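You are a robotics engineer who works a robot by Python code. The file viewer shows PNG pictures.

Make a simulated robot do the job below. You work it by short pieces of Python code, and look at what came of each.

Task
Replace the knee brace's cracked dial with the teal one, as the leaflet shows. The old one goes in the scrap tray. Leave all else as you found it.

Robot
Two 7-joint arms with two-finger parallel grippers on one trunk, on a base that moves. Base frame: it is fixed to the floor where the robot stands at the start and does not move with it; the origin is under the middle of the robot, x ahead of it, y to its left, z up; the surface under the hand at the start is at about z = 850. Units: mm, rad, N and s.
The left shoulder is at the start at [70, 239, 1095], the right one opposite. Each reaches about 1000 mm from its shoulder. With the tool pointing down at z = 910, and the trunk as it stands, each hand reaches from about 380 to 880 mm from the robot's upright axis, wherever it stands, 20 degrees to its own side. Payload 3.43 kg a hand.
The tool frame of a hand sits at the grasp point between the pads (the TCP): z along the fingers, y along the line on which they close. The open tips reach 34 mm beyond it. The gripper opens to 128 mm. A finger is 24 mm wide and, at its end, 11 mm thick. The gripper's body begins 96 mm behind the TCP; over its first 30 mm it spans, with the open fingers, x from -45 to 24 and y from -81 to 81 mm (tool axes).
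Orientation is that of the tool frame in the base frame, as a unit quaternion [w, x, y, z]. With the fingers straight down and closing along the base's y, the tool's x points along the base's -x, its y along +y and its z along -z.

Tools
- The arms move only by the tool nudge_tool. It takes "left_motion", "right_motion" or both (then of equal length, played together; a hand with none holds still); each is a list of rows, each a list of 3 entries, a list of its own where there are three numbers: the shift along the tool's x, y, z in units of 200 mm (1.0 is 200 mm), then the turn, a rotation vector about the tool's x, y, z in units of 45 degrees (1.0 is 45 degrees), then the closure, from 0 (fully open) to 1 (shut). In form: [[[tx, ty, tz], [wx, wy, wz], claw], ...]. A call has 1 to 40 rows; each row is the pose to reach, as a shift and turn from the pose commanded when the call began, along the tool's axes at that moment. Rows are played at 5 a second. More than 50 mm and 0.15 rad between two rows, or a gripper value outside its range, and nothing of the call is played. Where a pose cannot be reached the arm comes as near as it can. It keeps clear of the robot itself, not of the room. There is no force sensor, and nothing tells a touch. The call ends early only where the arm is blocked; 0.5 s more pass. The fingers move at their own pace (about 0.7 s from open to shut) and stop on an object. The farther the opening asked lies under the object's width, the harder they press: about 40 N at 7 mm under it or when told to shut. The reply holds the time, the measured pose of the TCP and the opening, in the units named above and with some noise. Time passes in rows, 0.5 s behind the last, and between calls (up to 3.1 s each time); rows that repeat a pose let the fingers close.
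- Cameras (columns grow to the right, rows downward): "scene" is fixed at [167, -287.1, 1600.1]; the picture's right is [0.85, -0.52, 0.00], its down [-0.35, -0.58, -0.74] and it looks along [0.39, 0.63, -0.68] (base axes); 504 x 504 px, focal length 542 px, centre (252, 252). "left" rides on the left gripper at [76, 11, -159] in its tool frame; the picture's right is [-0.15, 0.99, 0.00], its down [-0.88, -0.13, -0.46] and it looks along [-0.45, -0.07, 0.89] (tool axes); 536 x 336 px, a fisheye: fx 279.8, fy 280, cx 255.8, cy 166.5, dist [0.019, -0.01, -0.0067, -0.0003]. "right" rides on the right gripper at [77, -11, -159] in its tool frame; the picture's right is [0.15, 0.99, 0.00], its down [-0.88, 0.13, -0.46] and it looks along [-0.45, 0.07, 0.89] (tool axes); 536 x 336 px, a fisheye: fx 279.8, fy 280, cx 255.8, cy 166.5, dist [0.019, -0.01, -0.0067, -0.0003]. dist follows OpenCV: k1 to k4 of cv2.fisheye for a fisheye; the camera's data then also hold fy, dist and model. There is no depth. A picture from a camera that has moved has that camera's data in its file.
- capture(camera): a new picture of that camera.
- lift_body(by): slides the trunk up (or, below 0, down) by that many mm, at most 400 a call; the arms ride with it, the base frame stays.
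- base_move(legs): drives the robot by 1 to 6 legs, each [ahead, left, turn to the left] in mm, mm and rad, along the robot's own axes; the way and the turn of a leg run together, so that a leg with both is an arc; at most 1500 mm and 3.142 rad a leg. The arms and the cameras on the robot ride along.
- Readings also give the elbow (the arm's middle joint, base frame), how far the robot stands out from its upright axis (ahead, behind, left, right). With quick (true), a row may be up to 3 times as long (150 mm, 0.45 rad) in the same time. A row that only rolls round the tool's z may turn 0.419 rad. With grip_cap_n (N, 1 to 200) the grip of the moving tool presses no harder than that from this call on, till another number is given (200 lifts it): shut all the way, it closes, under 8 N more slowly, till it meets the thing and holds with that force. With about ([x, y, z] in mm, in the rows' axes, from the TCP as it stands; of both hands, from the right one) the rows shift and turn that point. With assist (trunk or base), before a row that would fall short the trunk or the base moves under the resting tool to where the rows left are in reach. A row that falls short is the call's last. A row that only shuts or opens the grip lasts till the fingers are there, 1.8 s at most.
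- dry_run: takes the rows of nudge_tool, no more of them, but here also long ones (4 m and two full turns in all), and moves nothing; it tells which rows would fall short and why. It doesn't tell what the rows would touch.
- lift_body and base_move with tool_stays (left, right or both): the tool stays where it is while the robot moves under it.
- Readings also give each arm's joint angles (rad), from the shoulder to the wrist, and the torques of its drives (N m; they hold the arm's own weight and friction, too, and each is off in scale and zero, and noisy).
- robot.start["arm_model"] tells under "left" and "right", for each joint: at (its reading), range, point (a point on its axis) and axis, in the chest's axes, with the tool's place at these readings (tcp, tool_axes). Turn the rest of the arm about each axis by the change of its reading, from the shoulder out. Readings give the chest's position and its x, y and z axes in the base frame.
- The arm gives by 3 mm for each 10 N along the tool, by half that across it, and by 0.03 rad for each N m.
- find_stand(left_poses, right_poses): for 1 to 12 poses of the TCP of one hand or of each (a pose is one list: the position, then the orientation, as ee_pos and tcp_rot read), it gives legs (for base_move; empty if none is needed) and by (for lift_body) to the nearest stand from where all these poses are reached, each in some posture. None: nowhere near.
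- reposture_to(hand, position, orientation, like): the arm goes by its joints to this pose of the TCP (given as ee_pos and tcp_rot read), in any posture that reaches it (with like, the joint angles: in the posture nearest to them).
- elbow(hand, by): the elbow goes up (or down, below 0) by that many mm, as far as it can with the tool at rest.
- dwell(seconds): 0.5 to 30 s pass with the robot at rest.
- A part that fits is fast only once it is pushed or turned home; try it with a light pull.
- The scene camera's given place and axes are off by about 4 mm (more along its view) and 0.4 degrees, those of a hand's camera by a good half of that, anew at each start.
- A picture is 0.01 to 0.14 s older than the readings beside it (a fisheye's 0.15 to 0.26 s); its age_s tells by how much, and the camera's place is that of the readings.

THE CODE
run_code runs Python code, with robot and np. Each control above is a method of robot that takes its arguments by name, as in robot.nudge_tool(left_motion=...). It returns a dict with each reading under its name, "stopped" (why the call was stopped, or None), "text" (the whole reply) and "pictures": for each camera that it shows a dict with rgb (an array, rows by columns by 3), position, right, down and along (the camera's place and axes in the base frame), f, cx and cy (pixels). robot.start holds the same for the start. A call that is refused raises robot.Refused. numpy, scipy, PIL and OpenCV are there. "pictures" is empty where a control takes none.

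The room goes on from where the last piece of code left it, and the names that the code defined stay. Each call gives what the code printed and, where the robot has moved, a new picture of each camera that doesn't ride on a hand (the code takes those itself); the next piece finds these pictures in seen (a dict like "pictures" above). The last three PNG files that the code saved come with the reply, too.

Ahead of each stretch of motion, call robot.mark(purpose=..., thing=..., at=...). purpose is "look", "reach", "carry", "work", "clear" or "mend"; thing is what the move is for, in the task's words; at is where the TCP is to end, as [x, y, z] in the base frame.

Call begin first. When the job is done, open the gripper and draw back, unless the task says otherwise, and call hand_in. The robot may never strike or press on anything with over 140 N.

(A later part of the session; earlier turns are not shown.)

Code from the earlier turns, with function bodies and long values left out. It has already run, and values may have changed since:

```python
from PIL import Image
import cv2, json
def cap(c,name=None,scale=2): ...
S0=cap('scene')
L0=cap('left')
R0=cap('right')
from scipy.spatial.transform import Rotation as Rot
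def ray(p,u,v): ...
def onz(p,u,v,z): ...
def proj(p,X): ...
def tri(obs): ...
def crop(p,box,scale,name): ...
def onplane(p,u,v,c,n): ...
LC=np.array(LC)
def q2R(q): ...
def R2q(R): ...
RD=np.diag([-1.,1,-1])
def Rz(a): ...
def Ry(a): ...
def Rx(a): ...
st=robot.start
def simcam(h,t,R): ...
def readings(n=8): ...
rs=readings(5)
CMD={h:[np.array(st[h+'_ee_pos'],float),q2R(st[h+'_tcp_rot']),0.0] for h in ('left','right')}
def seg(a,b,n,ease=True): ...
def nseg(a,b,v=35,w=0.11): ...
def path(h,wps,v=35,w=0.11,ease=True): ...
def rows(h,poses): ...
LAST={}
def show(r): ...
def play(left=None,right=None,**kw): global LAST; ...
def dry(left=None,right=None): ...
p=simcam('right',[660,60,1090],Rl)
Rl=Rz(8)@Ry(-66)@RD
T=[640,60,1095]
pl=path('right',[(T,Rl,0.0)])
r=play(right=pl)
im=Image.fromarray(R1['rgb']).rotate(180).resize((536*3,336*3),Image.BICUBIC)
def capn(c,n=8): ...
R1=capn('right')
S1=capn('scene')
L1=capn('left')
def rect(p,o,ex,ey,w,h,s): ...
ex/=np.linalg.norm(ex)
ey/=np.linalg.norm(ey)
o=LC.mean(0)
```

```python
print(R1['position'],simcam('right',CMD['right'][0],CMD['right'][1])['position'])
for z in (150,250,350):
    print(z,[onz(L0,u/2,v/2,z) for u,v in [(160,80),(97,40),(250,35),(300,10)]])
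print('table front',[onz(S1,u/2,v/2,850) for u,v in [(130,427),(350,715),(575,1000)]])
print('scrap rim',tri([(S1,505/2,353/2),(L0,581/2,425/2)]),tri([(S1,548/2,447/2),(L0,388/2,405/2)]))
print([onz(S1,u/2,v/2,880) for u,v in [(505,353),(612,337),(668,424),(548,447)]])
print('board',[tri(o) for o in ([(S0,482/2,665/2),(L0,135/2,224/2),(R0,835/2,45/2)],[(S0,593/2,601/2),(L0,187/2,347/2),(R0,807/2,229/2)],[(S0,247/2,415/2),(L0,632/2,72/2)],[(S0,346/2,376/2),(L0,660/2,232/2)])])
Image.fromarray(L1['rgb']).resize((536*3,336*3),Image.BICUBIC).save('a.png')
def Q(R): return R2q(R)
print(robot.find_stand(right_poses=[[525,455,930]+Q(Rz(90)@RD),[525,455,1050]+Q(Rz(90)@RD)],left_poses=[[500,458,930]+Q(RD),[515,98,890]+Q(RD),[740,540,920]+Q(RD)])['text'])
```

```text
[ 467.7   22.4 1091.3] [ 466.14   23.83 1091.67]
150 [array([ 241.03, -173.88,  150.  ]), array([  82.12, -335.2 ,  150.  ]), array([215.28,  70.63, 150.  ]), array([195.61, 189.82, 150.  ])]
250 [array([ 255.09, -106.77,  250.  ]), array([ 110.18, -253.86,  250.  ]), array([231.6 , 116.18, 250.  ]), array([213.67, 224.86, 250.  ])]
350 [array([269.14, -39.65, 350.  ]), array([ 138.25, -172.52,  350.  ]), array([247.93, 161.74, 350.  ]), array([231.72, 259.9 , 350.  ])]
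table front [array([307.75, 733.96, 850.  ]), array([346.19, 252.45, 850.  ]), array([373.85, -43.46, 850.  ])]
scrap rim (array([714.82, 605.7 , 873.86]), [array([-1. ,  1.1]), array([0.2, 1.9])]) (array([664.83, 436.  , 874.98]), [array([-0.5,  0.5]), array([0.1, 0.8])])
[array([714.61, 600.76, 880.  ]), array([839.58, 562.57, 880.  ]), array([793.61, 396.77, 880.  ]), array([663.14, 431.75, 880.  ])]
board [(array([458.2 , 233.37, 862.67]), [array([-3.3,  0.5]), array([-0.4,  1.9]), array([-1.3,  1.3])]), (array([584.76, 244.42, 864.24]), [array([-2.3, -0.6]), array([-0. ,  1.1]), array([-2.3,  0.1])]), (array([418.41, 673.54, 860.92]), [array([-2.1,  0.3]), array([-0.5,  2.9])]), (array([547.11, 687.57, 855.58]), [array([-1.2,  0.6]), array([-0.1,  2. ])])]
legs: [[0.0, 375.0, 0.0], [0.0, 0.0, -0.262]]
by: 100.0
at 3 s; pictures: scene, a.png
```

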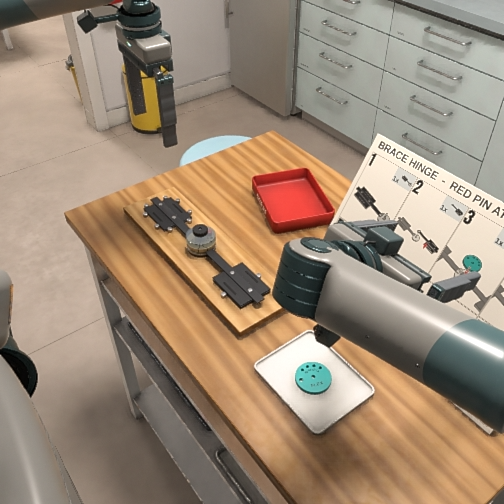

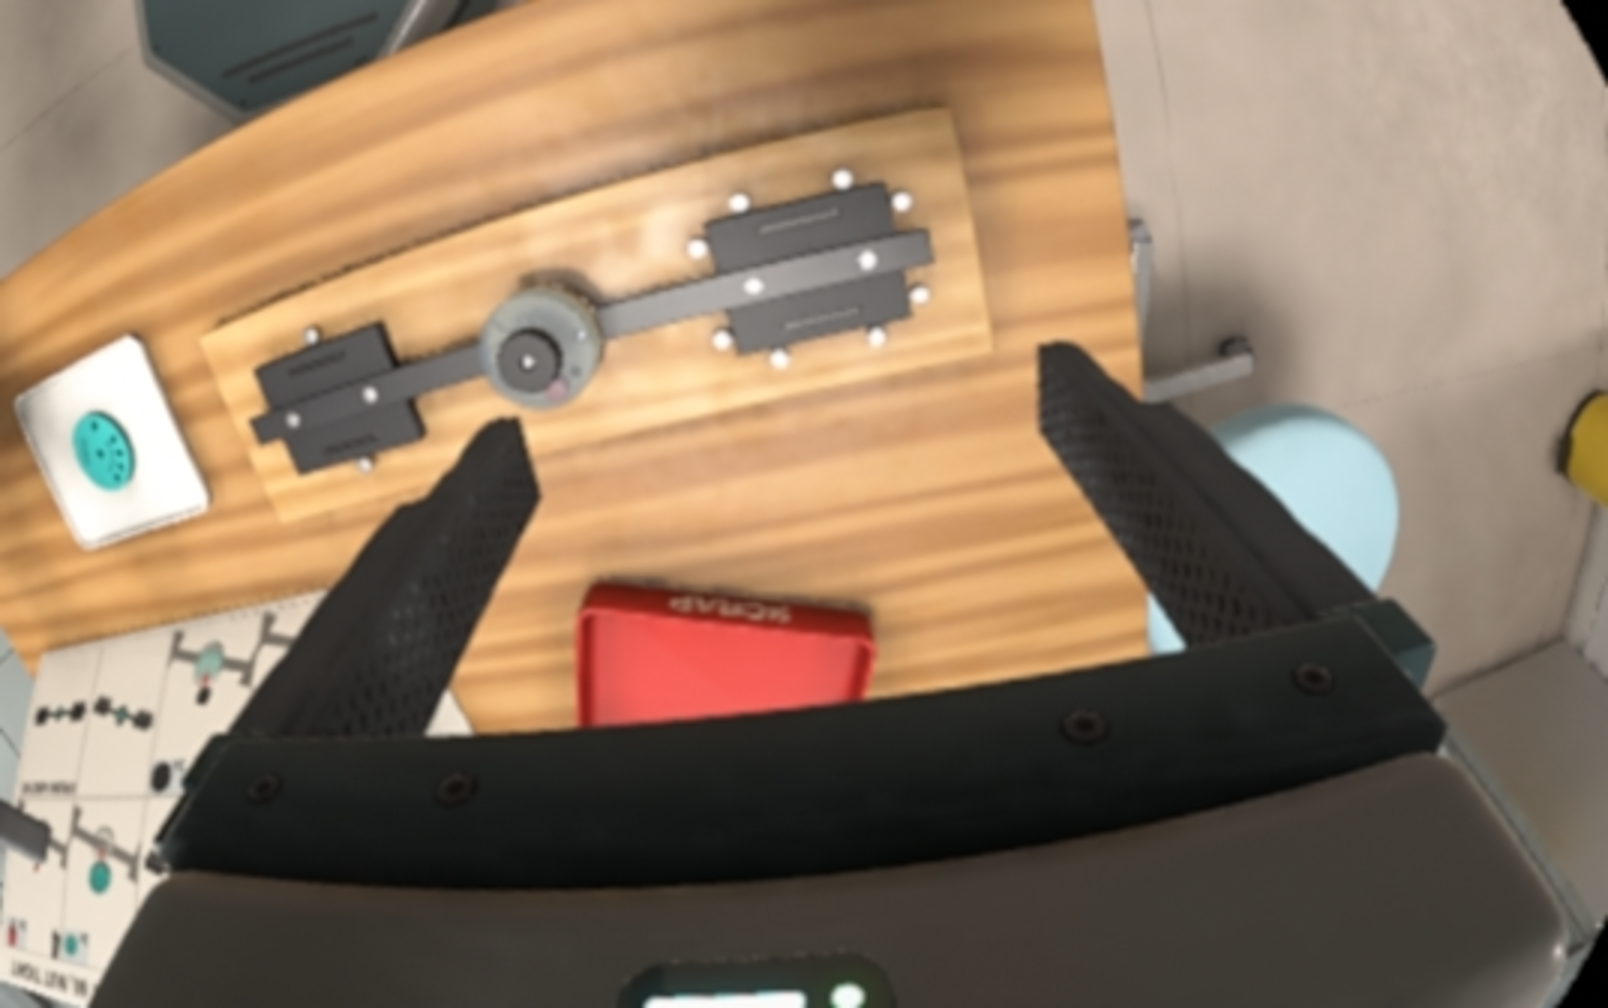

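```python
from scipy.optimize import least_squares
AM=robot.start['arm_model']
def fk(h,q,pts=False):
    m=AM[h]; R=np.eye(3); t=np.zeros(3); P=[]
    for i in range(7):
        a=np.array(m['axis'][i]); a/=np.linalg.norm(a); p=np.array(m['point'][i])
        P.append(R@p+t)
        Ri=Rot.from_rotvec(a*(q[i]-m['at'][i])).as_matrix()
        t=R@(p-Ri@p)+t; R=R@Ri
    T=R@np.array(m['tcp'])+t; RT=R@np.array(m['tool_axes']).T
    return (T,RT,np.array(P)) if pts else (T,RT)
def ik(h,t,R,q0,chest,Rc=np.eye(3)):
    rg=np.array(AM[h]['range']); tl=Rc.T@(np.array(t)-chest); Rl=Rc.T@R
    q=np.array(q0,float)
    for it in range(3):
        qq=q.copy()
        f=lambda q:np.r_[(fk(h,q)[0]-tl),200*Rot.from_matrix(fk(h,q)[1]@Rl.T).as_rotvec(),(q-qq)*(3 if it==0 else .1)]
        q=least_squares(f,np.clip(q,rg[:,0]+1e-3,rg[:,1]-1e-3),bounds=(rg[:,0],rg[:,1]),max_nfev=40).x
    e=np.linalg.norm(f(q)[:6])
    return q,e,(fk(h,q,True)[2][3]@Rc.T+chest)
qL=LAST['left_joint angles']; qR0=st['right_joint angles']
print([onz(S1,u,v,z) for u,v,z in [(37,380,100),(37,380,200),(12,285,500),(12,285,300)]])
for by in (220,300):
  for dz in (0,100):
    ch=np.array([-10,by,1095+dz]); print('base',by,dz)
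    for nm,h,t,yaw,q0 in [('Lhub','left',[500,458,940],0,qL),('Lhubup','left',[500,458,1020],0,qL),('Lteal','left',[515,98,890],-60,qL),('Lscrap','left',[745,520,900],0,qL),('Rpin','right',[522,455,925],0,qR0),('Rpinup','right',[522,455,1000],0,qR0),('Rteal','right',[515,98,890],0,qR0)]:
        q,e,el=ik(h,t,Rz(yaw)@RD,q0,ch); print('  ',nm,q,round(e,1),el)
```

```text
[array([103.61, 946.43, 100.  ]), array([107.84, 864.2 , 200.  ]), array([147.04, 970.65, 500.  ]), array([ 143.42, 1199.31,  300.  ])]
base 220 0
   Lhub [-0.71  2.57  0.59  2.08  2.09 -0.95  0.97] 0.0 [ 316.47  674.82 1359.52]
   Lhubup [-0.58  2.57  0.62  2.01  2.26 -1.09  0.85] 0.0 [ 278.64  674.04 1392.76]
   Lteal [-1.15  2.57  1.16  2.16  1.7  -0.7   0.48] 177.7 [ 403.94  665.1  1238.67]
   Lscrap [-1.15  2.57  0.86  1.29  2.05 -1.14  0.51] 30.1 [ 404.74  669.43 1230.08]
   Rpin [ 1.57 -0.28 -1.38  1.2  -1.64  1.75 -1.66] 0.0 [ 458.6   128.12 1102.34]
   Rpinup [ 1.68 -0.3  -1.31  1.14 -1.56  1.83 -1.69] 0.0 [ 452.    135.43 1150.68]
   Rteal [ 1.42  0.56 -1.29  2.   -1.6   1.81 -1.72] 0.0 [ 433.79 -220.92 1048.55]
base 220 100
   Lhub [-0.92  2.57  0.58  2.1   1.84 -0.82  1.14] 0.0 [ 366.3   675.15 1398.13]
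   Lhubup [-0.75  2.57  0.58  2.09  2.05 -0.92  1.  ] 0.0 [ 326.61  674.94 1449.  ]
   Lteal [-1.15  2.57  0.96  2.2   1.55 -0.53  0.52] 209.9 [ 404.67  667.71 1332.94]
   Lscrap [-1.15  2.57  0.64  1.43  2.08 -0.8   0.54] 57.7 [ 404.1   673.98 1324.31]
   Rpin [ 1.42 -0.27 -1.47  1.21 -1.75  1.65 -1.67] 0.0 [ 456.49  123.94 1140.52]
   Rpinup [ 1.53 -0.28 -1.4   1.21 -1.67  1.73 -1.66] 0.0 [ 459.18  126.49 1186.56]
   Rteal [ 1.29  0.57 -1.4   1.98 -1.78  1.68 -1.76] 0.0 [ 420.98 -225.33 1095.57]
base 300 0
   Lhub [-0.96  2.57  0.99  2.06  1.95 -1.17  1.25] 0.0 [ 372.72  747.16 1296.63]
   Lhubup [-0.83  2.57  1.03  1.99  2.11 -1.28  1.16] 0.0 [ 343.43  746.51 1337.29]
   Lteal [-1.15  2.57  1.17  2.18  1.67 -0.58  0.52] 238.6 [ 403.88  745.   1238.96]
   Lscrap [-1.15  2.57  0.94  1.44  1.97 -1.06  0.69] 55.4 [ 404.7   748.05 1232.34]
   Rpin [ 1.54 -0.09 -1.35  1.46 -1.62  1.79 -1.6 ] 0.0 [ 480.08  126.98 1090.58]
   Rpinup [ 1.65 -0.1  -1.29  1.41 -1.53  1.86 -1.61] 0.0 [ 476.54  134.13 1139.64]
   Rteal [ 1.41  0.74 -1.27  2.04 -1.59  1.8  -1.86] 0.0 [ 390.75 -207.4  1051.19]
base 300 100
   Lhub [-1.15  2.57  0.95  2.08  1.72 -1.06  1.36] 3.3 [ 404.69  747.93 1332.55]
   Lhubup [-1.    2.57  0.99  2.07  1.9  -1.15  1.28] 0.0 [ 380.33  747.26 1383.96]
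   Lteal [-1.15  2.57  1.    2.21  1.53 -0.47  0.57] 270.8 [ 404.6   747.18 1333.94]
   Lscrap [-1.15  2.57  0.72  1.55  1.96 -0.75  0.72] 83.5 [ 404.48  752.09 1326.46]
   Rpin [ 1.4  -0.07 -1.45  1.48 -1.75  1.69 -1.61] 0.0 [ 475.59  121.73 1128.03]
   Rpinup [ 1.5  -0.08 -1.38  1.47 -1.65  1.76 -1.6 ] 0.0 [ 479.89  125.2  1174.57]
   Rteal [ 1.28  0.75 -1.38  2.03 -1.77  1.65 -1.89] 0.0 [ 378.67 -210.66 1104.99]
at 3 s; pictures: none, as the robot has not moved
```

```python
rng=np.random.default_rng(0)
def iks(h,t,R,chest,n=25):
    rg=np.array(AM[h]['range']); out=[]
    for i in range(n):
        q0=rg[:,0]+(rg[:,1]-rg[:,0])*rng.uniform(.15,.85,7)
        q,e,el=ik(h,t,R,q0,chest)
        if e<0.5: out.append((np.min(np.minimum(q-rg[:,0],rg[:,1]-q)),q,el))
    out.sort(key=lambda x:-x[0]); return out
ch=np.array([-10,270,1095.])
for m,q,el in iks('left',[500,458,1000],RD,ch,40): print(round(m,2),q,el)
print(robot.reposture_to.__doc__)
```

```text
0.49 [ 2.09  0.72 -1.86  2.02  1.95 -1.46  1.23] [ 358.39  764.09 1260.76]
0.49 [ 2.04  0.73 -1.79  2.02 -1.21  1.51 -1.9 ] [ 363.68  767.47 1244.91]
0.48 [ 2.02  0.73 -1.76  2.02 -1.22  1.53 -1.89] [ 365.54  768.39 1239.33]
0.29 [ 1.8   0.74 -1.47  2.02 -1.3   1.72 -1.83] [ 385.15  770.84 1177.97]
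0.21 [ 1.71  0.73 -1.35  2.02 -1.33  1.8  -1.81] [ 392.86  767.78 1152.43]
0.19 [ 1.7   0.72 -1.33  2.02  1.8  -1.81  1.34] [ 394.3   766.88 1147.81]
0.14 [ 1.63  0.71 -1.25  2.02  1.78 -1.87  1.35] [ 399.53  762.95 1129.85]
0.12 [ 1.62  0.71 -1.23  2.02 -1.36  1.88 -1.79] [ 400.57  762.03 1125.98]
0.12 [ 1.61  0.71 -1.22  2.02  1.78 -1.89  1.36] [ 401.18  761.41 1124.06]
0.11 [ 1.61  0.7  -1.21  2.02  1.77 -1.9   1.36] [ 401.92  760.68 1121.45]
0.07 [-0.85  2.5   0.99  2.02  2.06 -1.26  1.13] [ 336.37  740.98 1322.68]
0.0 [-1.15  2.41  1.41  2.02  1.91 -1.55  1.26] [ 368.26  769.42 1231.51]
0.0 [-0.74  2.57  0.84  2.02  2.14 -1.15  1.06] [ 323.15  719.58 1357.11]
0.0 [-0.74  2.57  0.84  2.02  2.14 -1.15  1.06] [ 323.15  719.58 1357.11]
0.0 [ 1.5   0.67 -1.07  2.02  1.74 -2.01  1.38] [ 410.93  749.14 1088.81]
0.0 [ 1.5   0.67 -1.07  2.02  1.74 -2.01  1.38] [ 410.93  749.14 1088.81]
0.0 [ 1.5   0.67 -1.07  2.02  1.74 -2.01  1.38] [ 410.93  749.14 1088.81]
0.0 [ 1.5   0.67 -1.07  2.02 -1.41  2.01 -1.76] [ 410.82  749.3  1088.98]
0.0 [ 1.5   0.67 -1.07  2.02  1.74 -2.01  1.38] [ 410.93  749.14 1088.81]
0.0 [ 1.5   0.67 -1.07  2.02 -1.41  2.01 -1.76] [ 410.82  749.3  1088.98]
0.0 [ 1.5   0.67 -1.07  2.02  1.74 -2.01  1.38] [ 410.93  749.14 1088.81]
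0.0 [ 1.5   0.67 -1.07  2.02  1.74 -2.01  1.38] [ 410.93  749.14 1088.81]
None
at 3 s; pictures: none, as the robot has not moved
```

```python
ch0=np.array([4,3.3,1094.6]); ch=np.array([-10,272,1095.])
qn=[2.09,0.72,-1.86,2.02,1.95,-1.46,1.23]
for tt,yaw in [([510,470,1060],0),([510,470,1060],-45),([520,500,1090],-20)]:
    qg,e,el=ik('left',tt,Rz(yaw)@RD,[2.09,1.1,-1.86,1.9,1.95,-1.46,0.5],ch0); print(qg,e,el)
    for s in np.linspace(0,1,7):
        q=np.array(qL)*(1-s)+qg*s; T,R,Pp=fk('left',q,True); print('   ',T+ch0,R[:,2],Pp[3]+ch0)
for nm,h,t,yaw,q0 in [('Lhub','left',[500,458,930],-84,qn),('Lteal','left',[515,98,888],-15,qn),('Ltealup','left',[515,98,980],-15,qn),('Lscrap','left',[745,520,895],-84,qn),('Lpark','left',[600,520,885],-84,qn),('Rpin','right',[522,460,925],10,qR0),('Rwait','right',[450,-170,1000],10,qR0)]:
    q,e,el=ik(h,t,Rz(yaw)@RD,q0,ch); print('  ',nm,q,round(e,1),el)
```

```text
[ 2.24  1.19 -1.9   1.79  1.88 -1.81  0.59] 2.69136203082594e-13 [ 223.75  626.11 1206.19]
    [ 473.49  575.83 1128.53] [ 0.  0. -1.] [ 138.88  603.14 1315.5 ]
    [ 406.31  636.75 1091.53] [ 0.05 -0.11 -0.99] [  64.98  638.15 1258.18]
    [ 385.77  640.99 1028.96] [ 0.06 -0.24 -0.97] [  43.63  660.47 1182.17]
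    [410.3 602.1 981.7] [ 0.04 -0.34 -0.94] [  73.24  669.33 1121.11]
    [454.58 543.9  972.67] [-0.01 -0.34 -0.94] [ 133.69  665.3  1101.25]
    [ 492.64  492.84 1001.88] [-0.03 -0.22 -0.97] [ 194.09  650.12 1132.57]
    [ 510.  470. 1060.] [ 0. -0. -1.] [ 223.75  626.11 1206.19]
[ 2.2   1.19 -1.85  1.79  1.87 -1.83 -0.19] 2.0576751159578432e-13 [ 225.89  626.79 1200.66]
    [ 473.49  575.83 1128.53] [ 0.  0. -1.] [ 138.88  603.14 1315.5 ]
    [ 406.81  636.15 1092.57] [ 0.04 -0.1  -0.99] [  65.92  637.93 1258.76]
    [ 385.58  641.27 1031.36] [ 0.06 -0.24 -0.97] [  44.26  660.22 1183.57]
    [408.78 604.06 984.43] [ 0.04 -0.33 -0.94] [  72.68  669.25 1122.39]
    [452.39 547.11 974.59] [-0.01 -0.33 -0.94] [ 132.21  665.53 1100.89]
    [ 491.02  495.62 1002.73] [-0.03 -0.22 -0.98] [ 193.25  650.63 1129.51]
    [ 510.  470. 1060.] [-0. -0. -1.] [ 225.89  626.79 1200.66]
[ 2.26  1.17 -1.87  1.66  1.87 -1.88  0.15] 6.384470728414008e-13 [ 226.01  623.19 1212.95]
    [ 473.49  575.83 1128.53] [ 0.  0. -1.] [ 138.88  603.14 1315.5 ]
    [ 405.66  642.4  1095.62] [ 0.05 -0.11 -0.99] [  64.77  638.48 1257.37]
    [ 384.73  652.58 1035.02] [ 0.07 -0.25 -0.97] [  44.35  660.82 1180.71]
    [410.86 619.72 989.21] [ 0.05 -0.35 -0.94] [  75.64  669.36 1120.04]
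    [458.88 567.16 983.48] [-0.   -0.35 -0.94] [ 137.55  664.7  1102.02]
    [ 501.15  520.55 1019.93] [-0.03 -0.23 -0.97] [ 198.12  648.52 1136.29]
    [ 520.  500. 1090.] [ 0. -0. -1.] [ 226.01  623.19 1212.95]
   Lhub [ 1.91  0.73 -1.81  2.07  1.79 -1.44 -0.17] 0.0 [ 378.91  771.63 1202.92]
   Lteal [ 1.83 -0.13 -1.83  1.46  1.88 -1.32  1.25] 0.0 [ 464.41  423.9  1198.76]
   Ltealup [ 1.96 -0.12 -1.75  1.41  2.   -1.42  1.2 ] 0.0 [ 447.85  427.45 1252.24]
   Lscrap [ 1.74  0.48 -1.85  1.09  1.8  -1.47 -0.89] 0.0 [ 446.68  677.24 1156.96]
   Lpark [ 1.83  0.74 -1.89  1.75  1.74 -1.4  -0.5 ] 0.0 [ 384.3   774.99 1174.39]
   Rpin [ 1.55 -0.16 -1.37  1.37 -1.63  1.77 -1.79] 0.0 [ 473.47  131.81 1095.89]
   Rwait [ 1.57  1.27 -1.16  2.04 -1.38  1.94 -2.52] 0.0 [ 209.93 -370.61 1107.93]
at 3 s; pictures: none, as the robot has not moved
```

```python
T=[520,170,1020]
robot.mark(purpose='reach',thing='red pin',at=T)
r=play(right=path('right',[(T,Rz(10)@RD,0.5)]))
T=[510,465,1080]
robot.mark(purpose='reach',thing='nut',at=T)
qg,e,el=ik('left',T,RD,[2.09,1.1,-1.86,1.9,1.95,-1.46,0.5],ch0); print(qg)
try:
    r=robot.reposture_to(hand='left',position=T,orientation=R2q(RD),like=[float(x) for x in qg])
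    CMD['left']=[np.array(T,float),RD.copy(),0.0]; LAST=r; show(r); print(r['text'])
except robot.Refused as e: print('refused',e)
```

```text
t 6.3 stopped None
left [ 477.7  577.  1124.1] err [ 0.1  0.3 -0.1] rot err deg [ 0.    0.11 -0.  ] w 127.9 q [-0.171, 2.108, 0.314, 1.581, 2.101, -1.663, 0.169] tq [12.0, 22.26, 8.36, -3.71, 0.3, 0.15, 0.36]
right [ 520.7  167.6 1023.8] err [ 0.7 -2.4  3.8] rot err deg [ 0.27 -0.44  0.21] w 63.9 q [1.787, -0.094, -1.389, 1.436, -1.384, 1.749, -1.751] tq [26.19, 1.92, 9.76, -1.11, 0.1, 0.17, -0.08]
[ 2.27  1.17 -1.89  1.77  1.9  -1.84  0.6 ]
t 14.1 stopped None
left [ 510.3  465.7 1080.2] err [0.3 0.7 0.2] rot err deg [-0.23  0.11 -0.11] w 127.9 q [2.218, 1.178, -1.801, 1.777, 1.89, -1.876, 0.62] tq [16.21, -12.84, 8.86, -1.19, 0.59, -0.04, 0.43]
right [ 520.5  167.2 1022.1] err [ 0.5 -2.8  2.1] rot err deg [ 0.27 -0.44  0.21] w 63.9 q [1.801, -0.093, -1.405, 1.44, -1.37, 1.733, -1.751] tq [24.85, 2.67, 9.67, -1.12, -0.07, -0.17, -0.03]
time_s: 14.1
left_ee_pos: [510.3, 465.7, 1080.2]
left_tcp_rot: [-0.001, 0.001, 1.0, -0.002]
left_width: 127.9
left_joint angles: [2.218, 1.178, -1.801, 1.777, 1.89, -1.876, 0.62]
left_joint torques: [16.21, -12.84, 8.86, -1.19, 0.59, -0.04, 0.43]
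left_elbow: [229.3, 624.7, 1208.5]
right_ee_pos: [520.5, 167.2, 1022.1]
right_tcp_rot: [0.004, -0.089, 0.996, 0.002]
right_width: 63.9
right_joint angles: [1.801, -0.093, -1.405, 1.44, -1.37, 1.733, -1.751]
right_joint torques: [24.85, 2.67, 9.67, -1.12, -0.07, -0.17, -0.03]
right_elbow: [482.7, -167.3, 1195.2]
trunk travel left (down, up): [-575.0, 365.0]
robot x, y, heading: [-2.1, 1.9, -0.001]
stands out: [580.0, 299.0, 702.0, 302.0]
chest position: [4.1, 3.1, 1095.6]
chest axes: [[1.0, 0.0, -0.0038], [0.0, 1.0, -0.0024], [0.0038, 0.0024, 1.0]]
at 14 s; pictures: scene
```

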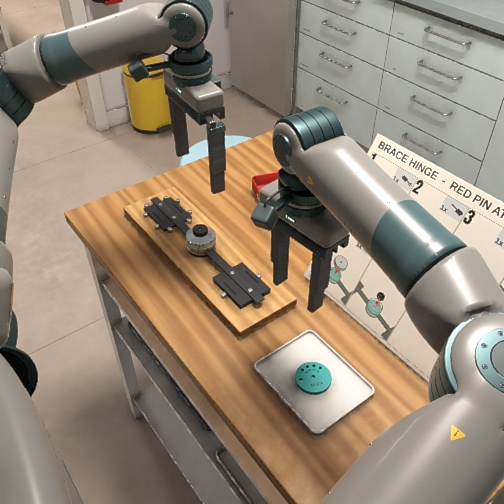

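```python
L2=capn('left'); R2=capn('right')
robot.mark(purpose='reach',thing='knee brace',at=[510,465,1080])
r=robot.base_move(legs=[[-15,270,0]],tool_stays='both'); LAST=r; show(r); print(r['text'])
def big(p,name,s=3): Image.fromarray(p['rgb']).resize((p['rgb'].shape[1]*s,p['rgb'].shape[0]*s),Image.BICUBIC).save(name)
big(L2,'a.png'); big(R2,'b.png')
```

```text
left pos sd [0. 0. 0.] img sd 7.389424493629347
right pos sd [0. 0. 0.] img sd 4.517128158607461
t 20.0 stopped None
left [ 508.6  465.4 1080.6] err [-1.4  0.4  0.6] rot err deg [-0.11  0.    0.23] w 127.9 q [2.162, 0.702, -1.754, 1.899, 2.058, -1.623, 1.168] tq [20.55, -6.08, 8.45, -3.25, 0.3, 0.22, 0.44]
right [ 520.2  166.9 1022.5] err [ 0.2 -3.1  2.5] rot err deg [ 0.12 -0.1   0.44] w 63.9 q [1.744, 0.508, -1.337, 1.89, -1.326, 1.82, -1.89] tq [25.89, -1.83, 9.25, -1.59, -0.11, 0.05, -0.09]
time_s: 20.0
left_ee_pos: [508.6, 465.4, 1080.6]
left_tcp_rot: [0.0, -0.002, 1.0, -0.001]
left_width: 127.9
left_joint angles: [2.162, 0.702, -1.754, 1.899, 2.058, -1.623, 1.168]
left_joint torques: [20.55, -6.08, 8.45, -3.25, 0.3, 0.22, 0.44]
left_elbow: [343.1, 760.4, 1286.5]
right_ee_pos: [520.2, 166.9, 1022.5]
right_tcp_rot: [0.001, -0.091, 0.996, 0.001]
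right_width: 63.9
right_joint angles: [1.744, 0.508, -1.337, 1.89, -1.326, 1.82, -1.89]
right_joint torques: [25.89, -1.83, 9.25, -1.59, -0.11, 0.05, -0.09]
right_elbow: [441.3, -151.9, 1169.7]
trunk travel left (down, up): [-576.0, 364.0]
robot x, y, heading: [-12.9, 268.7, 0.007]
stands out: [582.0, 299.0, 566.0, 493.0]
chest position: [-10.2, 269.7, 1095.4]
chest axes: [[1.0, 0.0042, -0.004], [-0.0042, 1.0, -0.0004], [0.004, 0.0004, 1.0]]
at 20 s; pictures: scene, a.png, b.png
```

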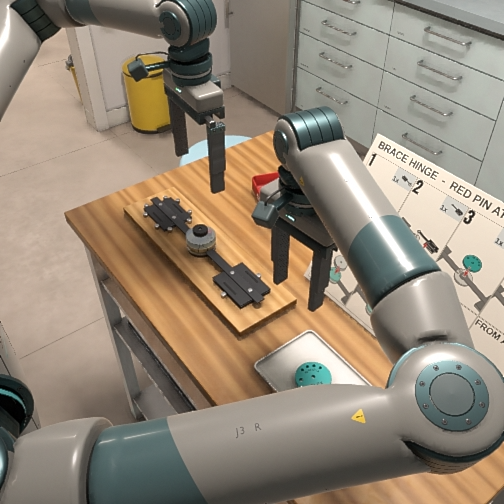

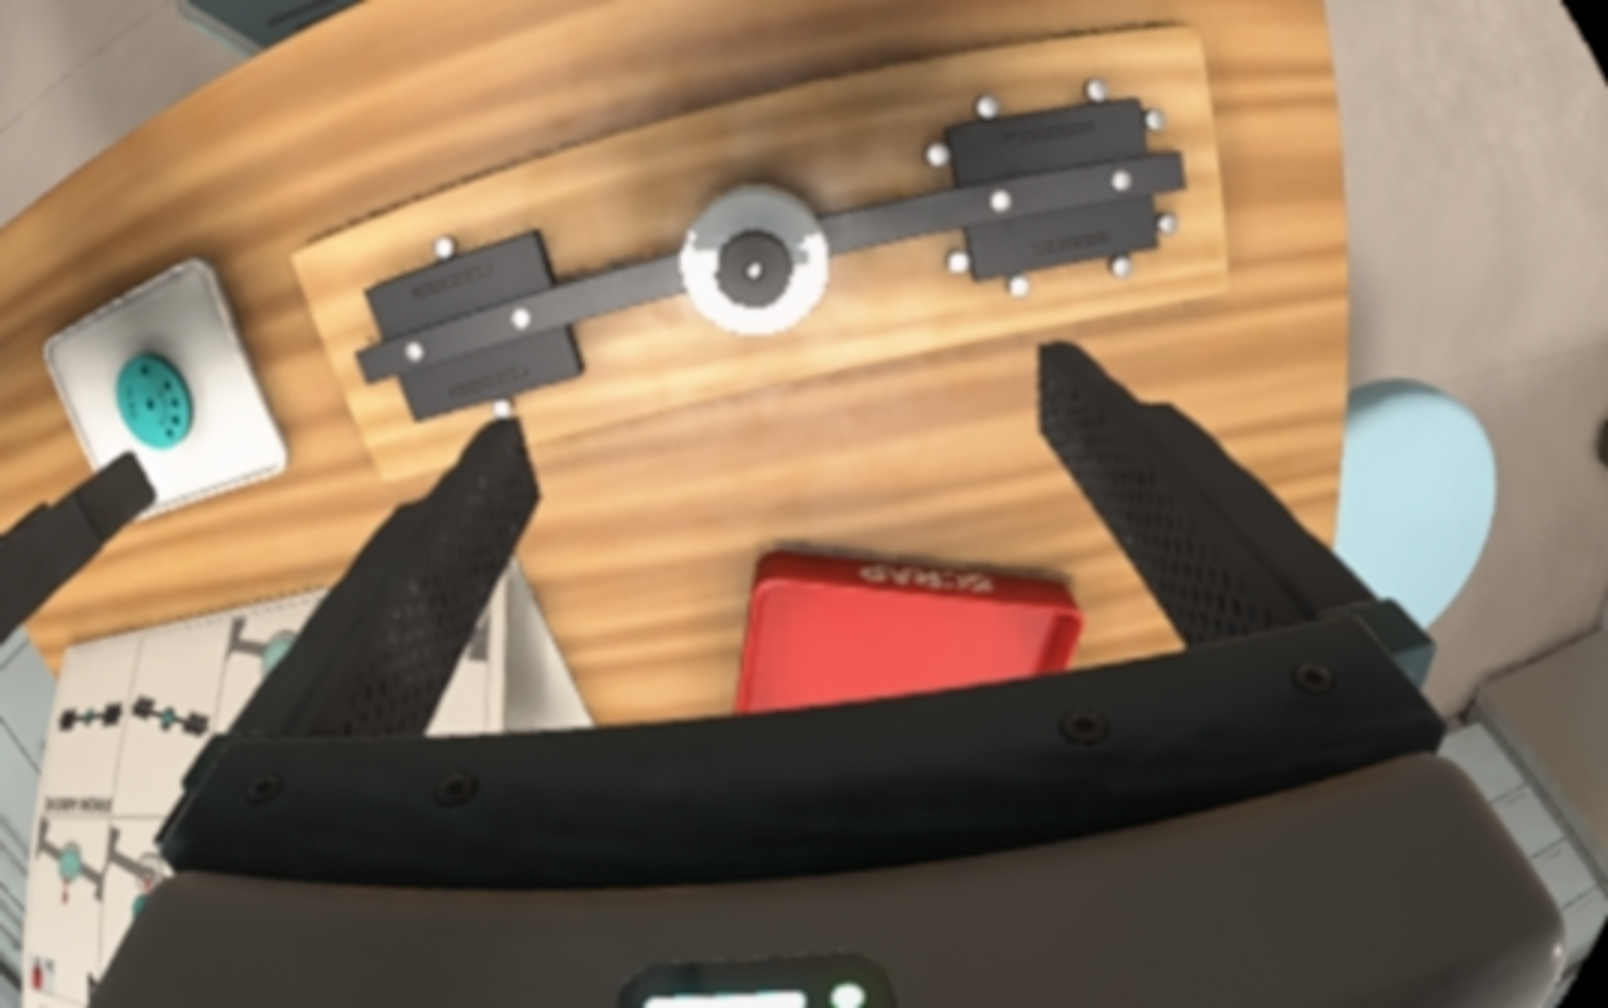

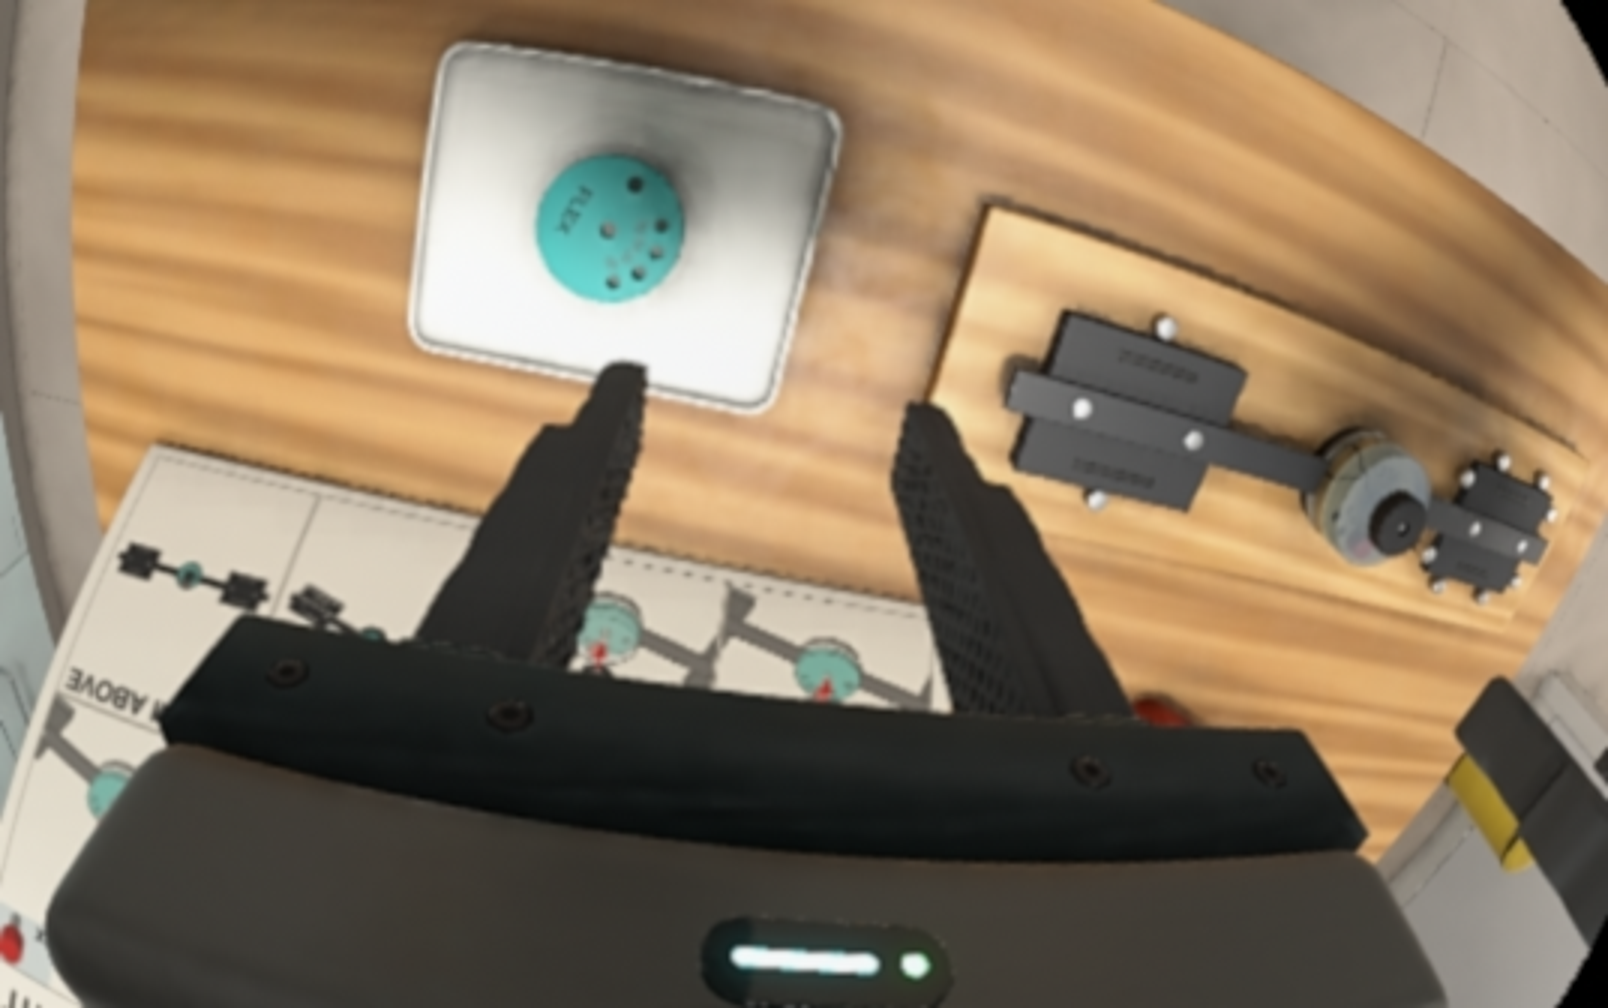

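```python
VIEWS={'left':[],'right':[]}
def snap(h,n=6):
    ps=[robot.capture(camera=h)['pictures'][h] for _ in range(n)]
    p=dict(ps[-1]); f=np.mean([q['rgb'].astype(np.float32) for q in ps],0)
    p['rgb']=np.clip(f+.5,0,255).astype(np.uint8); p['f32']=f
    p['tcp']=np.array(LAST[h+'_ee_pos']); p['R']=q2R(LAST[h+'_tcp_rot']); p['cmd']=[CMD[h][0].copy(),CMD[h][1].copy()]; p['q']=LAST[h+'_joint angles']; p['w']=LAST[h+'_width']
    VIEWS[h].append(p)
    print(h,len(VIEWS[h])-1,'cam in tool',p['R'].T@(p['position']-p['tcp']),np.round(1000*p['R'].T@p['right']),np.round(1000*p['R'].T@p['along']))
    return p
L3=snap('left'); R3=snap('right')
print(L2['position'],L3['position'])
CMD['left']=[np.array([508.6,465.4,1080.4]),Rz(0.2)@RD,0.0]
robot.mark(purpose='reach',thing='nut',at=[500,458,940])
r=play(left=path('left',[([500,458,1025],Rz(-80)@RD,0.3)],w=0.115))
L4=snap('left'); big(L3,'a.png'); big(L4,'b.png')
```

```text
left 0 cam in tool [  74.65   11.58 -158.82] [-145.  989.    1.] [-449.  -67.  891.]
right 0 cam in tool [  75.1    -9.61 -158.88] [144. 990.   2.] [-449.   63.  891.]
[ 433.3  476.2 1239.4] [ 433.9  477.  1239.4]
t 23.7 stopped None
left [ 500.5  457.7 1025.5] err [ 0.5 -0.3  0.5] rot err deg [-0.19  0.31 -0.02] w 90.2 q [1.95, 0.726, -1.597, 1.997, 1.923, -1.656, -0.117] tq [22.1, -3.53, 8.58, -2.78, 0.24, 0.05, 0.31]
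right [ 520.4  166.7 1022.4] err [ 0.4 -3.3  2.4] rot err deg [ 0.01 -0.11  0.44] w 63.9 q [1.742, 0.51, -1.337, 1.89, -1.33, 1.819, -1.888] tq [26.17, -1.9, 9.67, -1.93, 0.1, -0.16, -0.18]
left 1 cam in tool [  75.67   11.23 -158.55] [-147.  989.   -0.] [-449.  -66.  891.]
at 24 s; pictures: scene, a.png, b.png
```

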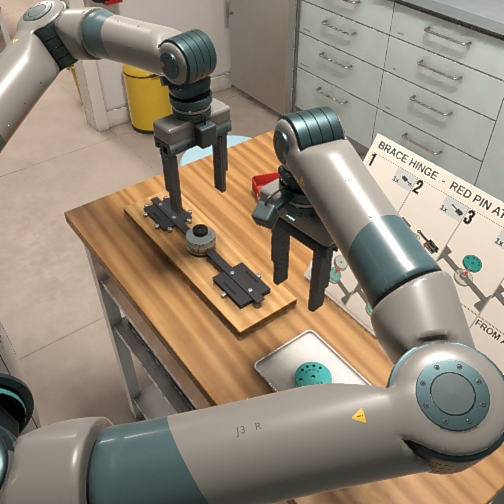

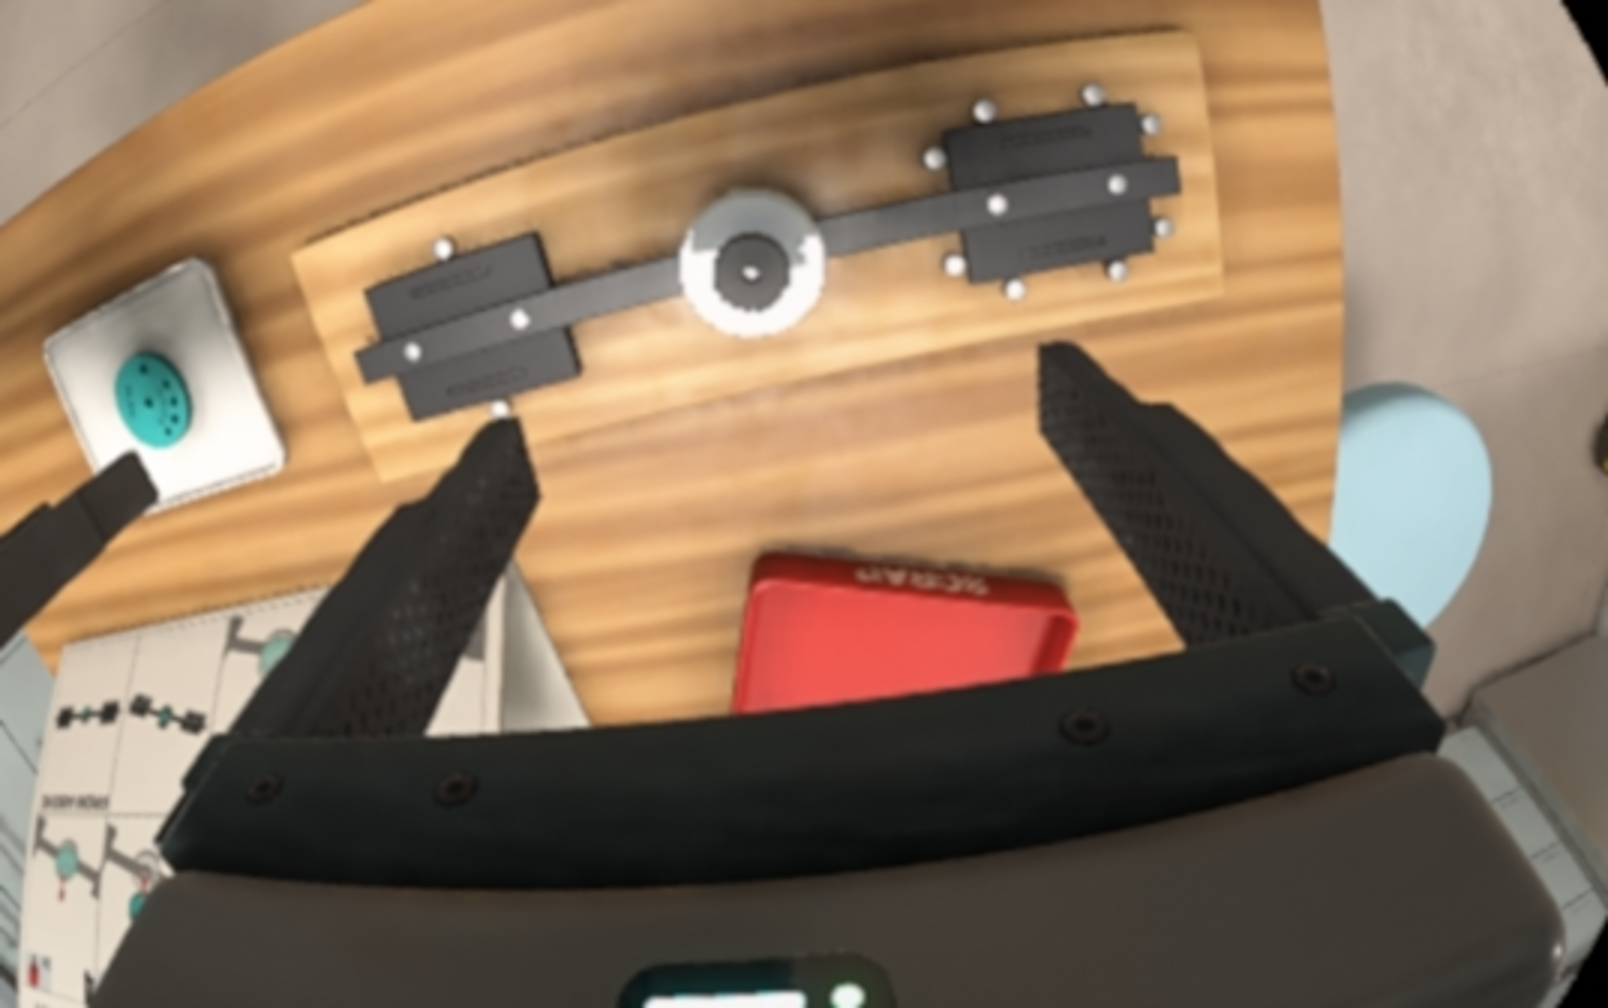

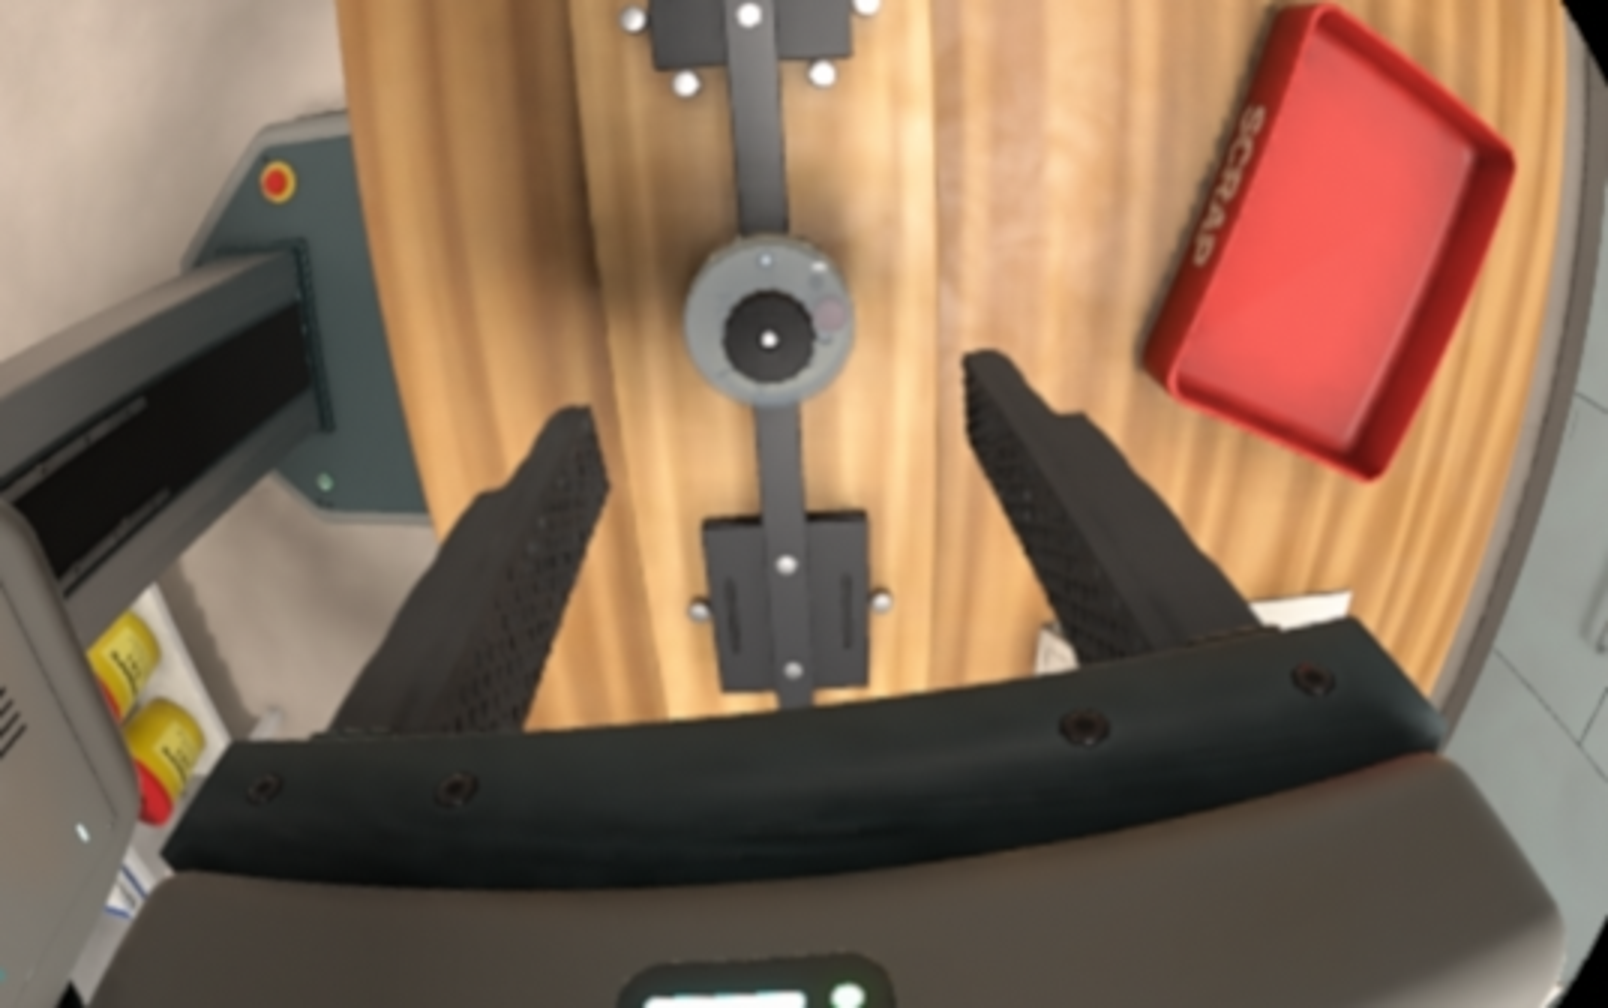

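```python
r=play(left=path('left',[([500,458,995],Rz(-155)@RD,0.5)],w=0.2))
L5=snap('left')
pl=path('left',[([500,458,970],Rz(-228)@RD,0.6)],w=0.2)
```

```text
Traceback (most recent call last):
  File "code15", line 2, in <module>
    r=play(left=path('left',[([500,458,995],Rz(-155)@RD,0.5)],w=0.2))
  File "code5", line 52, in play
    r=robot.nudge_tool(**a,**kw)
Refused: row 2 steps farther than a row can; nothing moved
at 24 s; pictures: scene
```

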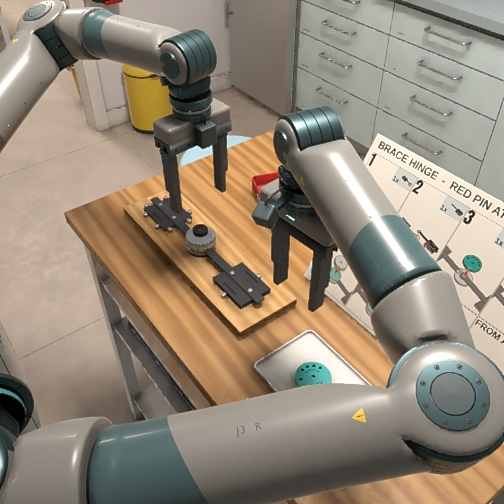

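```python
r=play(left=path('left',[([500,458,995],Rz(-155)@RD,0.5)],w=0.115))
L5=snap('left')
r=play(left=path('left',[([500,458,970],Rz(-228)@RD,0.6)],w=0.115))
L6=snap('left'); big(L5,'a.png'); big(L6,'b.png')
```

```text
t 26.6 stopped None
left [501.6 458.7 993.3] err [ 1.6  0.7 -1.7] rot err deg [-0.1   0.45 -0.29] w 63.9 q [1.801, 0.735, -1.482, 2.03, 1.836, -1.71, -1.391] tq [22.84, -2.3, 8.68, -1.28, 0.24, 0.06, 0.31]
right [ 520.4  166.8 1022.4] err [ 0.4 -3.2  2.4] rot err deg [ 0.01 -0.11  0.44] w 63.9 q [1.742, 0.508, -1.337, 1.89, -1.328, 1.819, -1.888] tq [26.22, -0.94, 9.91, -1.99, 0.1, -0.13, 0.03]
left 2 cam in tool [  75.89   10.78 -160.52] [-144.  989.   -2.] [-450.  -64.  891.]
t 29.7 stopped None
left [500.5 458.9 969.6] err [ 0.5  0.9 -0.4] rot err deg [-0.12  0.3   0.2 ] w 51.2 q [1.684, 0.737, -1.401, 2.054, 1.763, -1.745, -2.639] tq [22.69, -1.55, 8.54, -1.41, 0.41, 0.12, 0.42]
right [ 520.4  166.7 1022.4] err [ 0.4 -3.3  2.4] rot err deg [ 0.01 -0.11  0.44] w 63.9 q [1.738, 0.51, -1.339, 1.894, -1.332, 1.817, -1.888] tq [25.62, -1.16, 9.05, -1.59, 0.12, -0.14, -0.1]
left 3 cam in tool [  76.4    10.61 -158.2 ] [-149.  989.   -1.] [-450.  -67.  891.]
at 30 s; pictures: scene, a.png, b.png
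```

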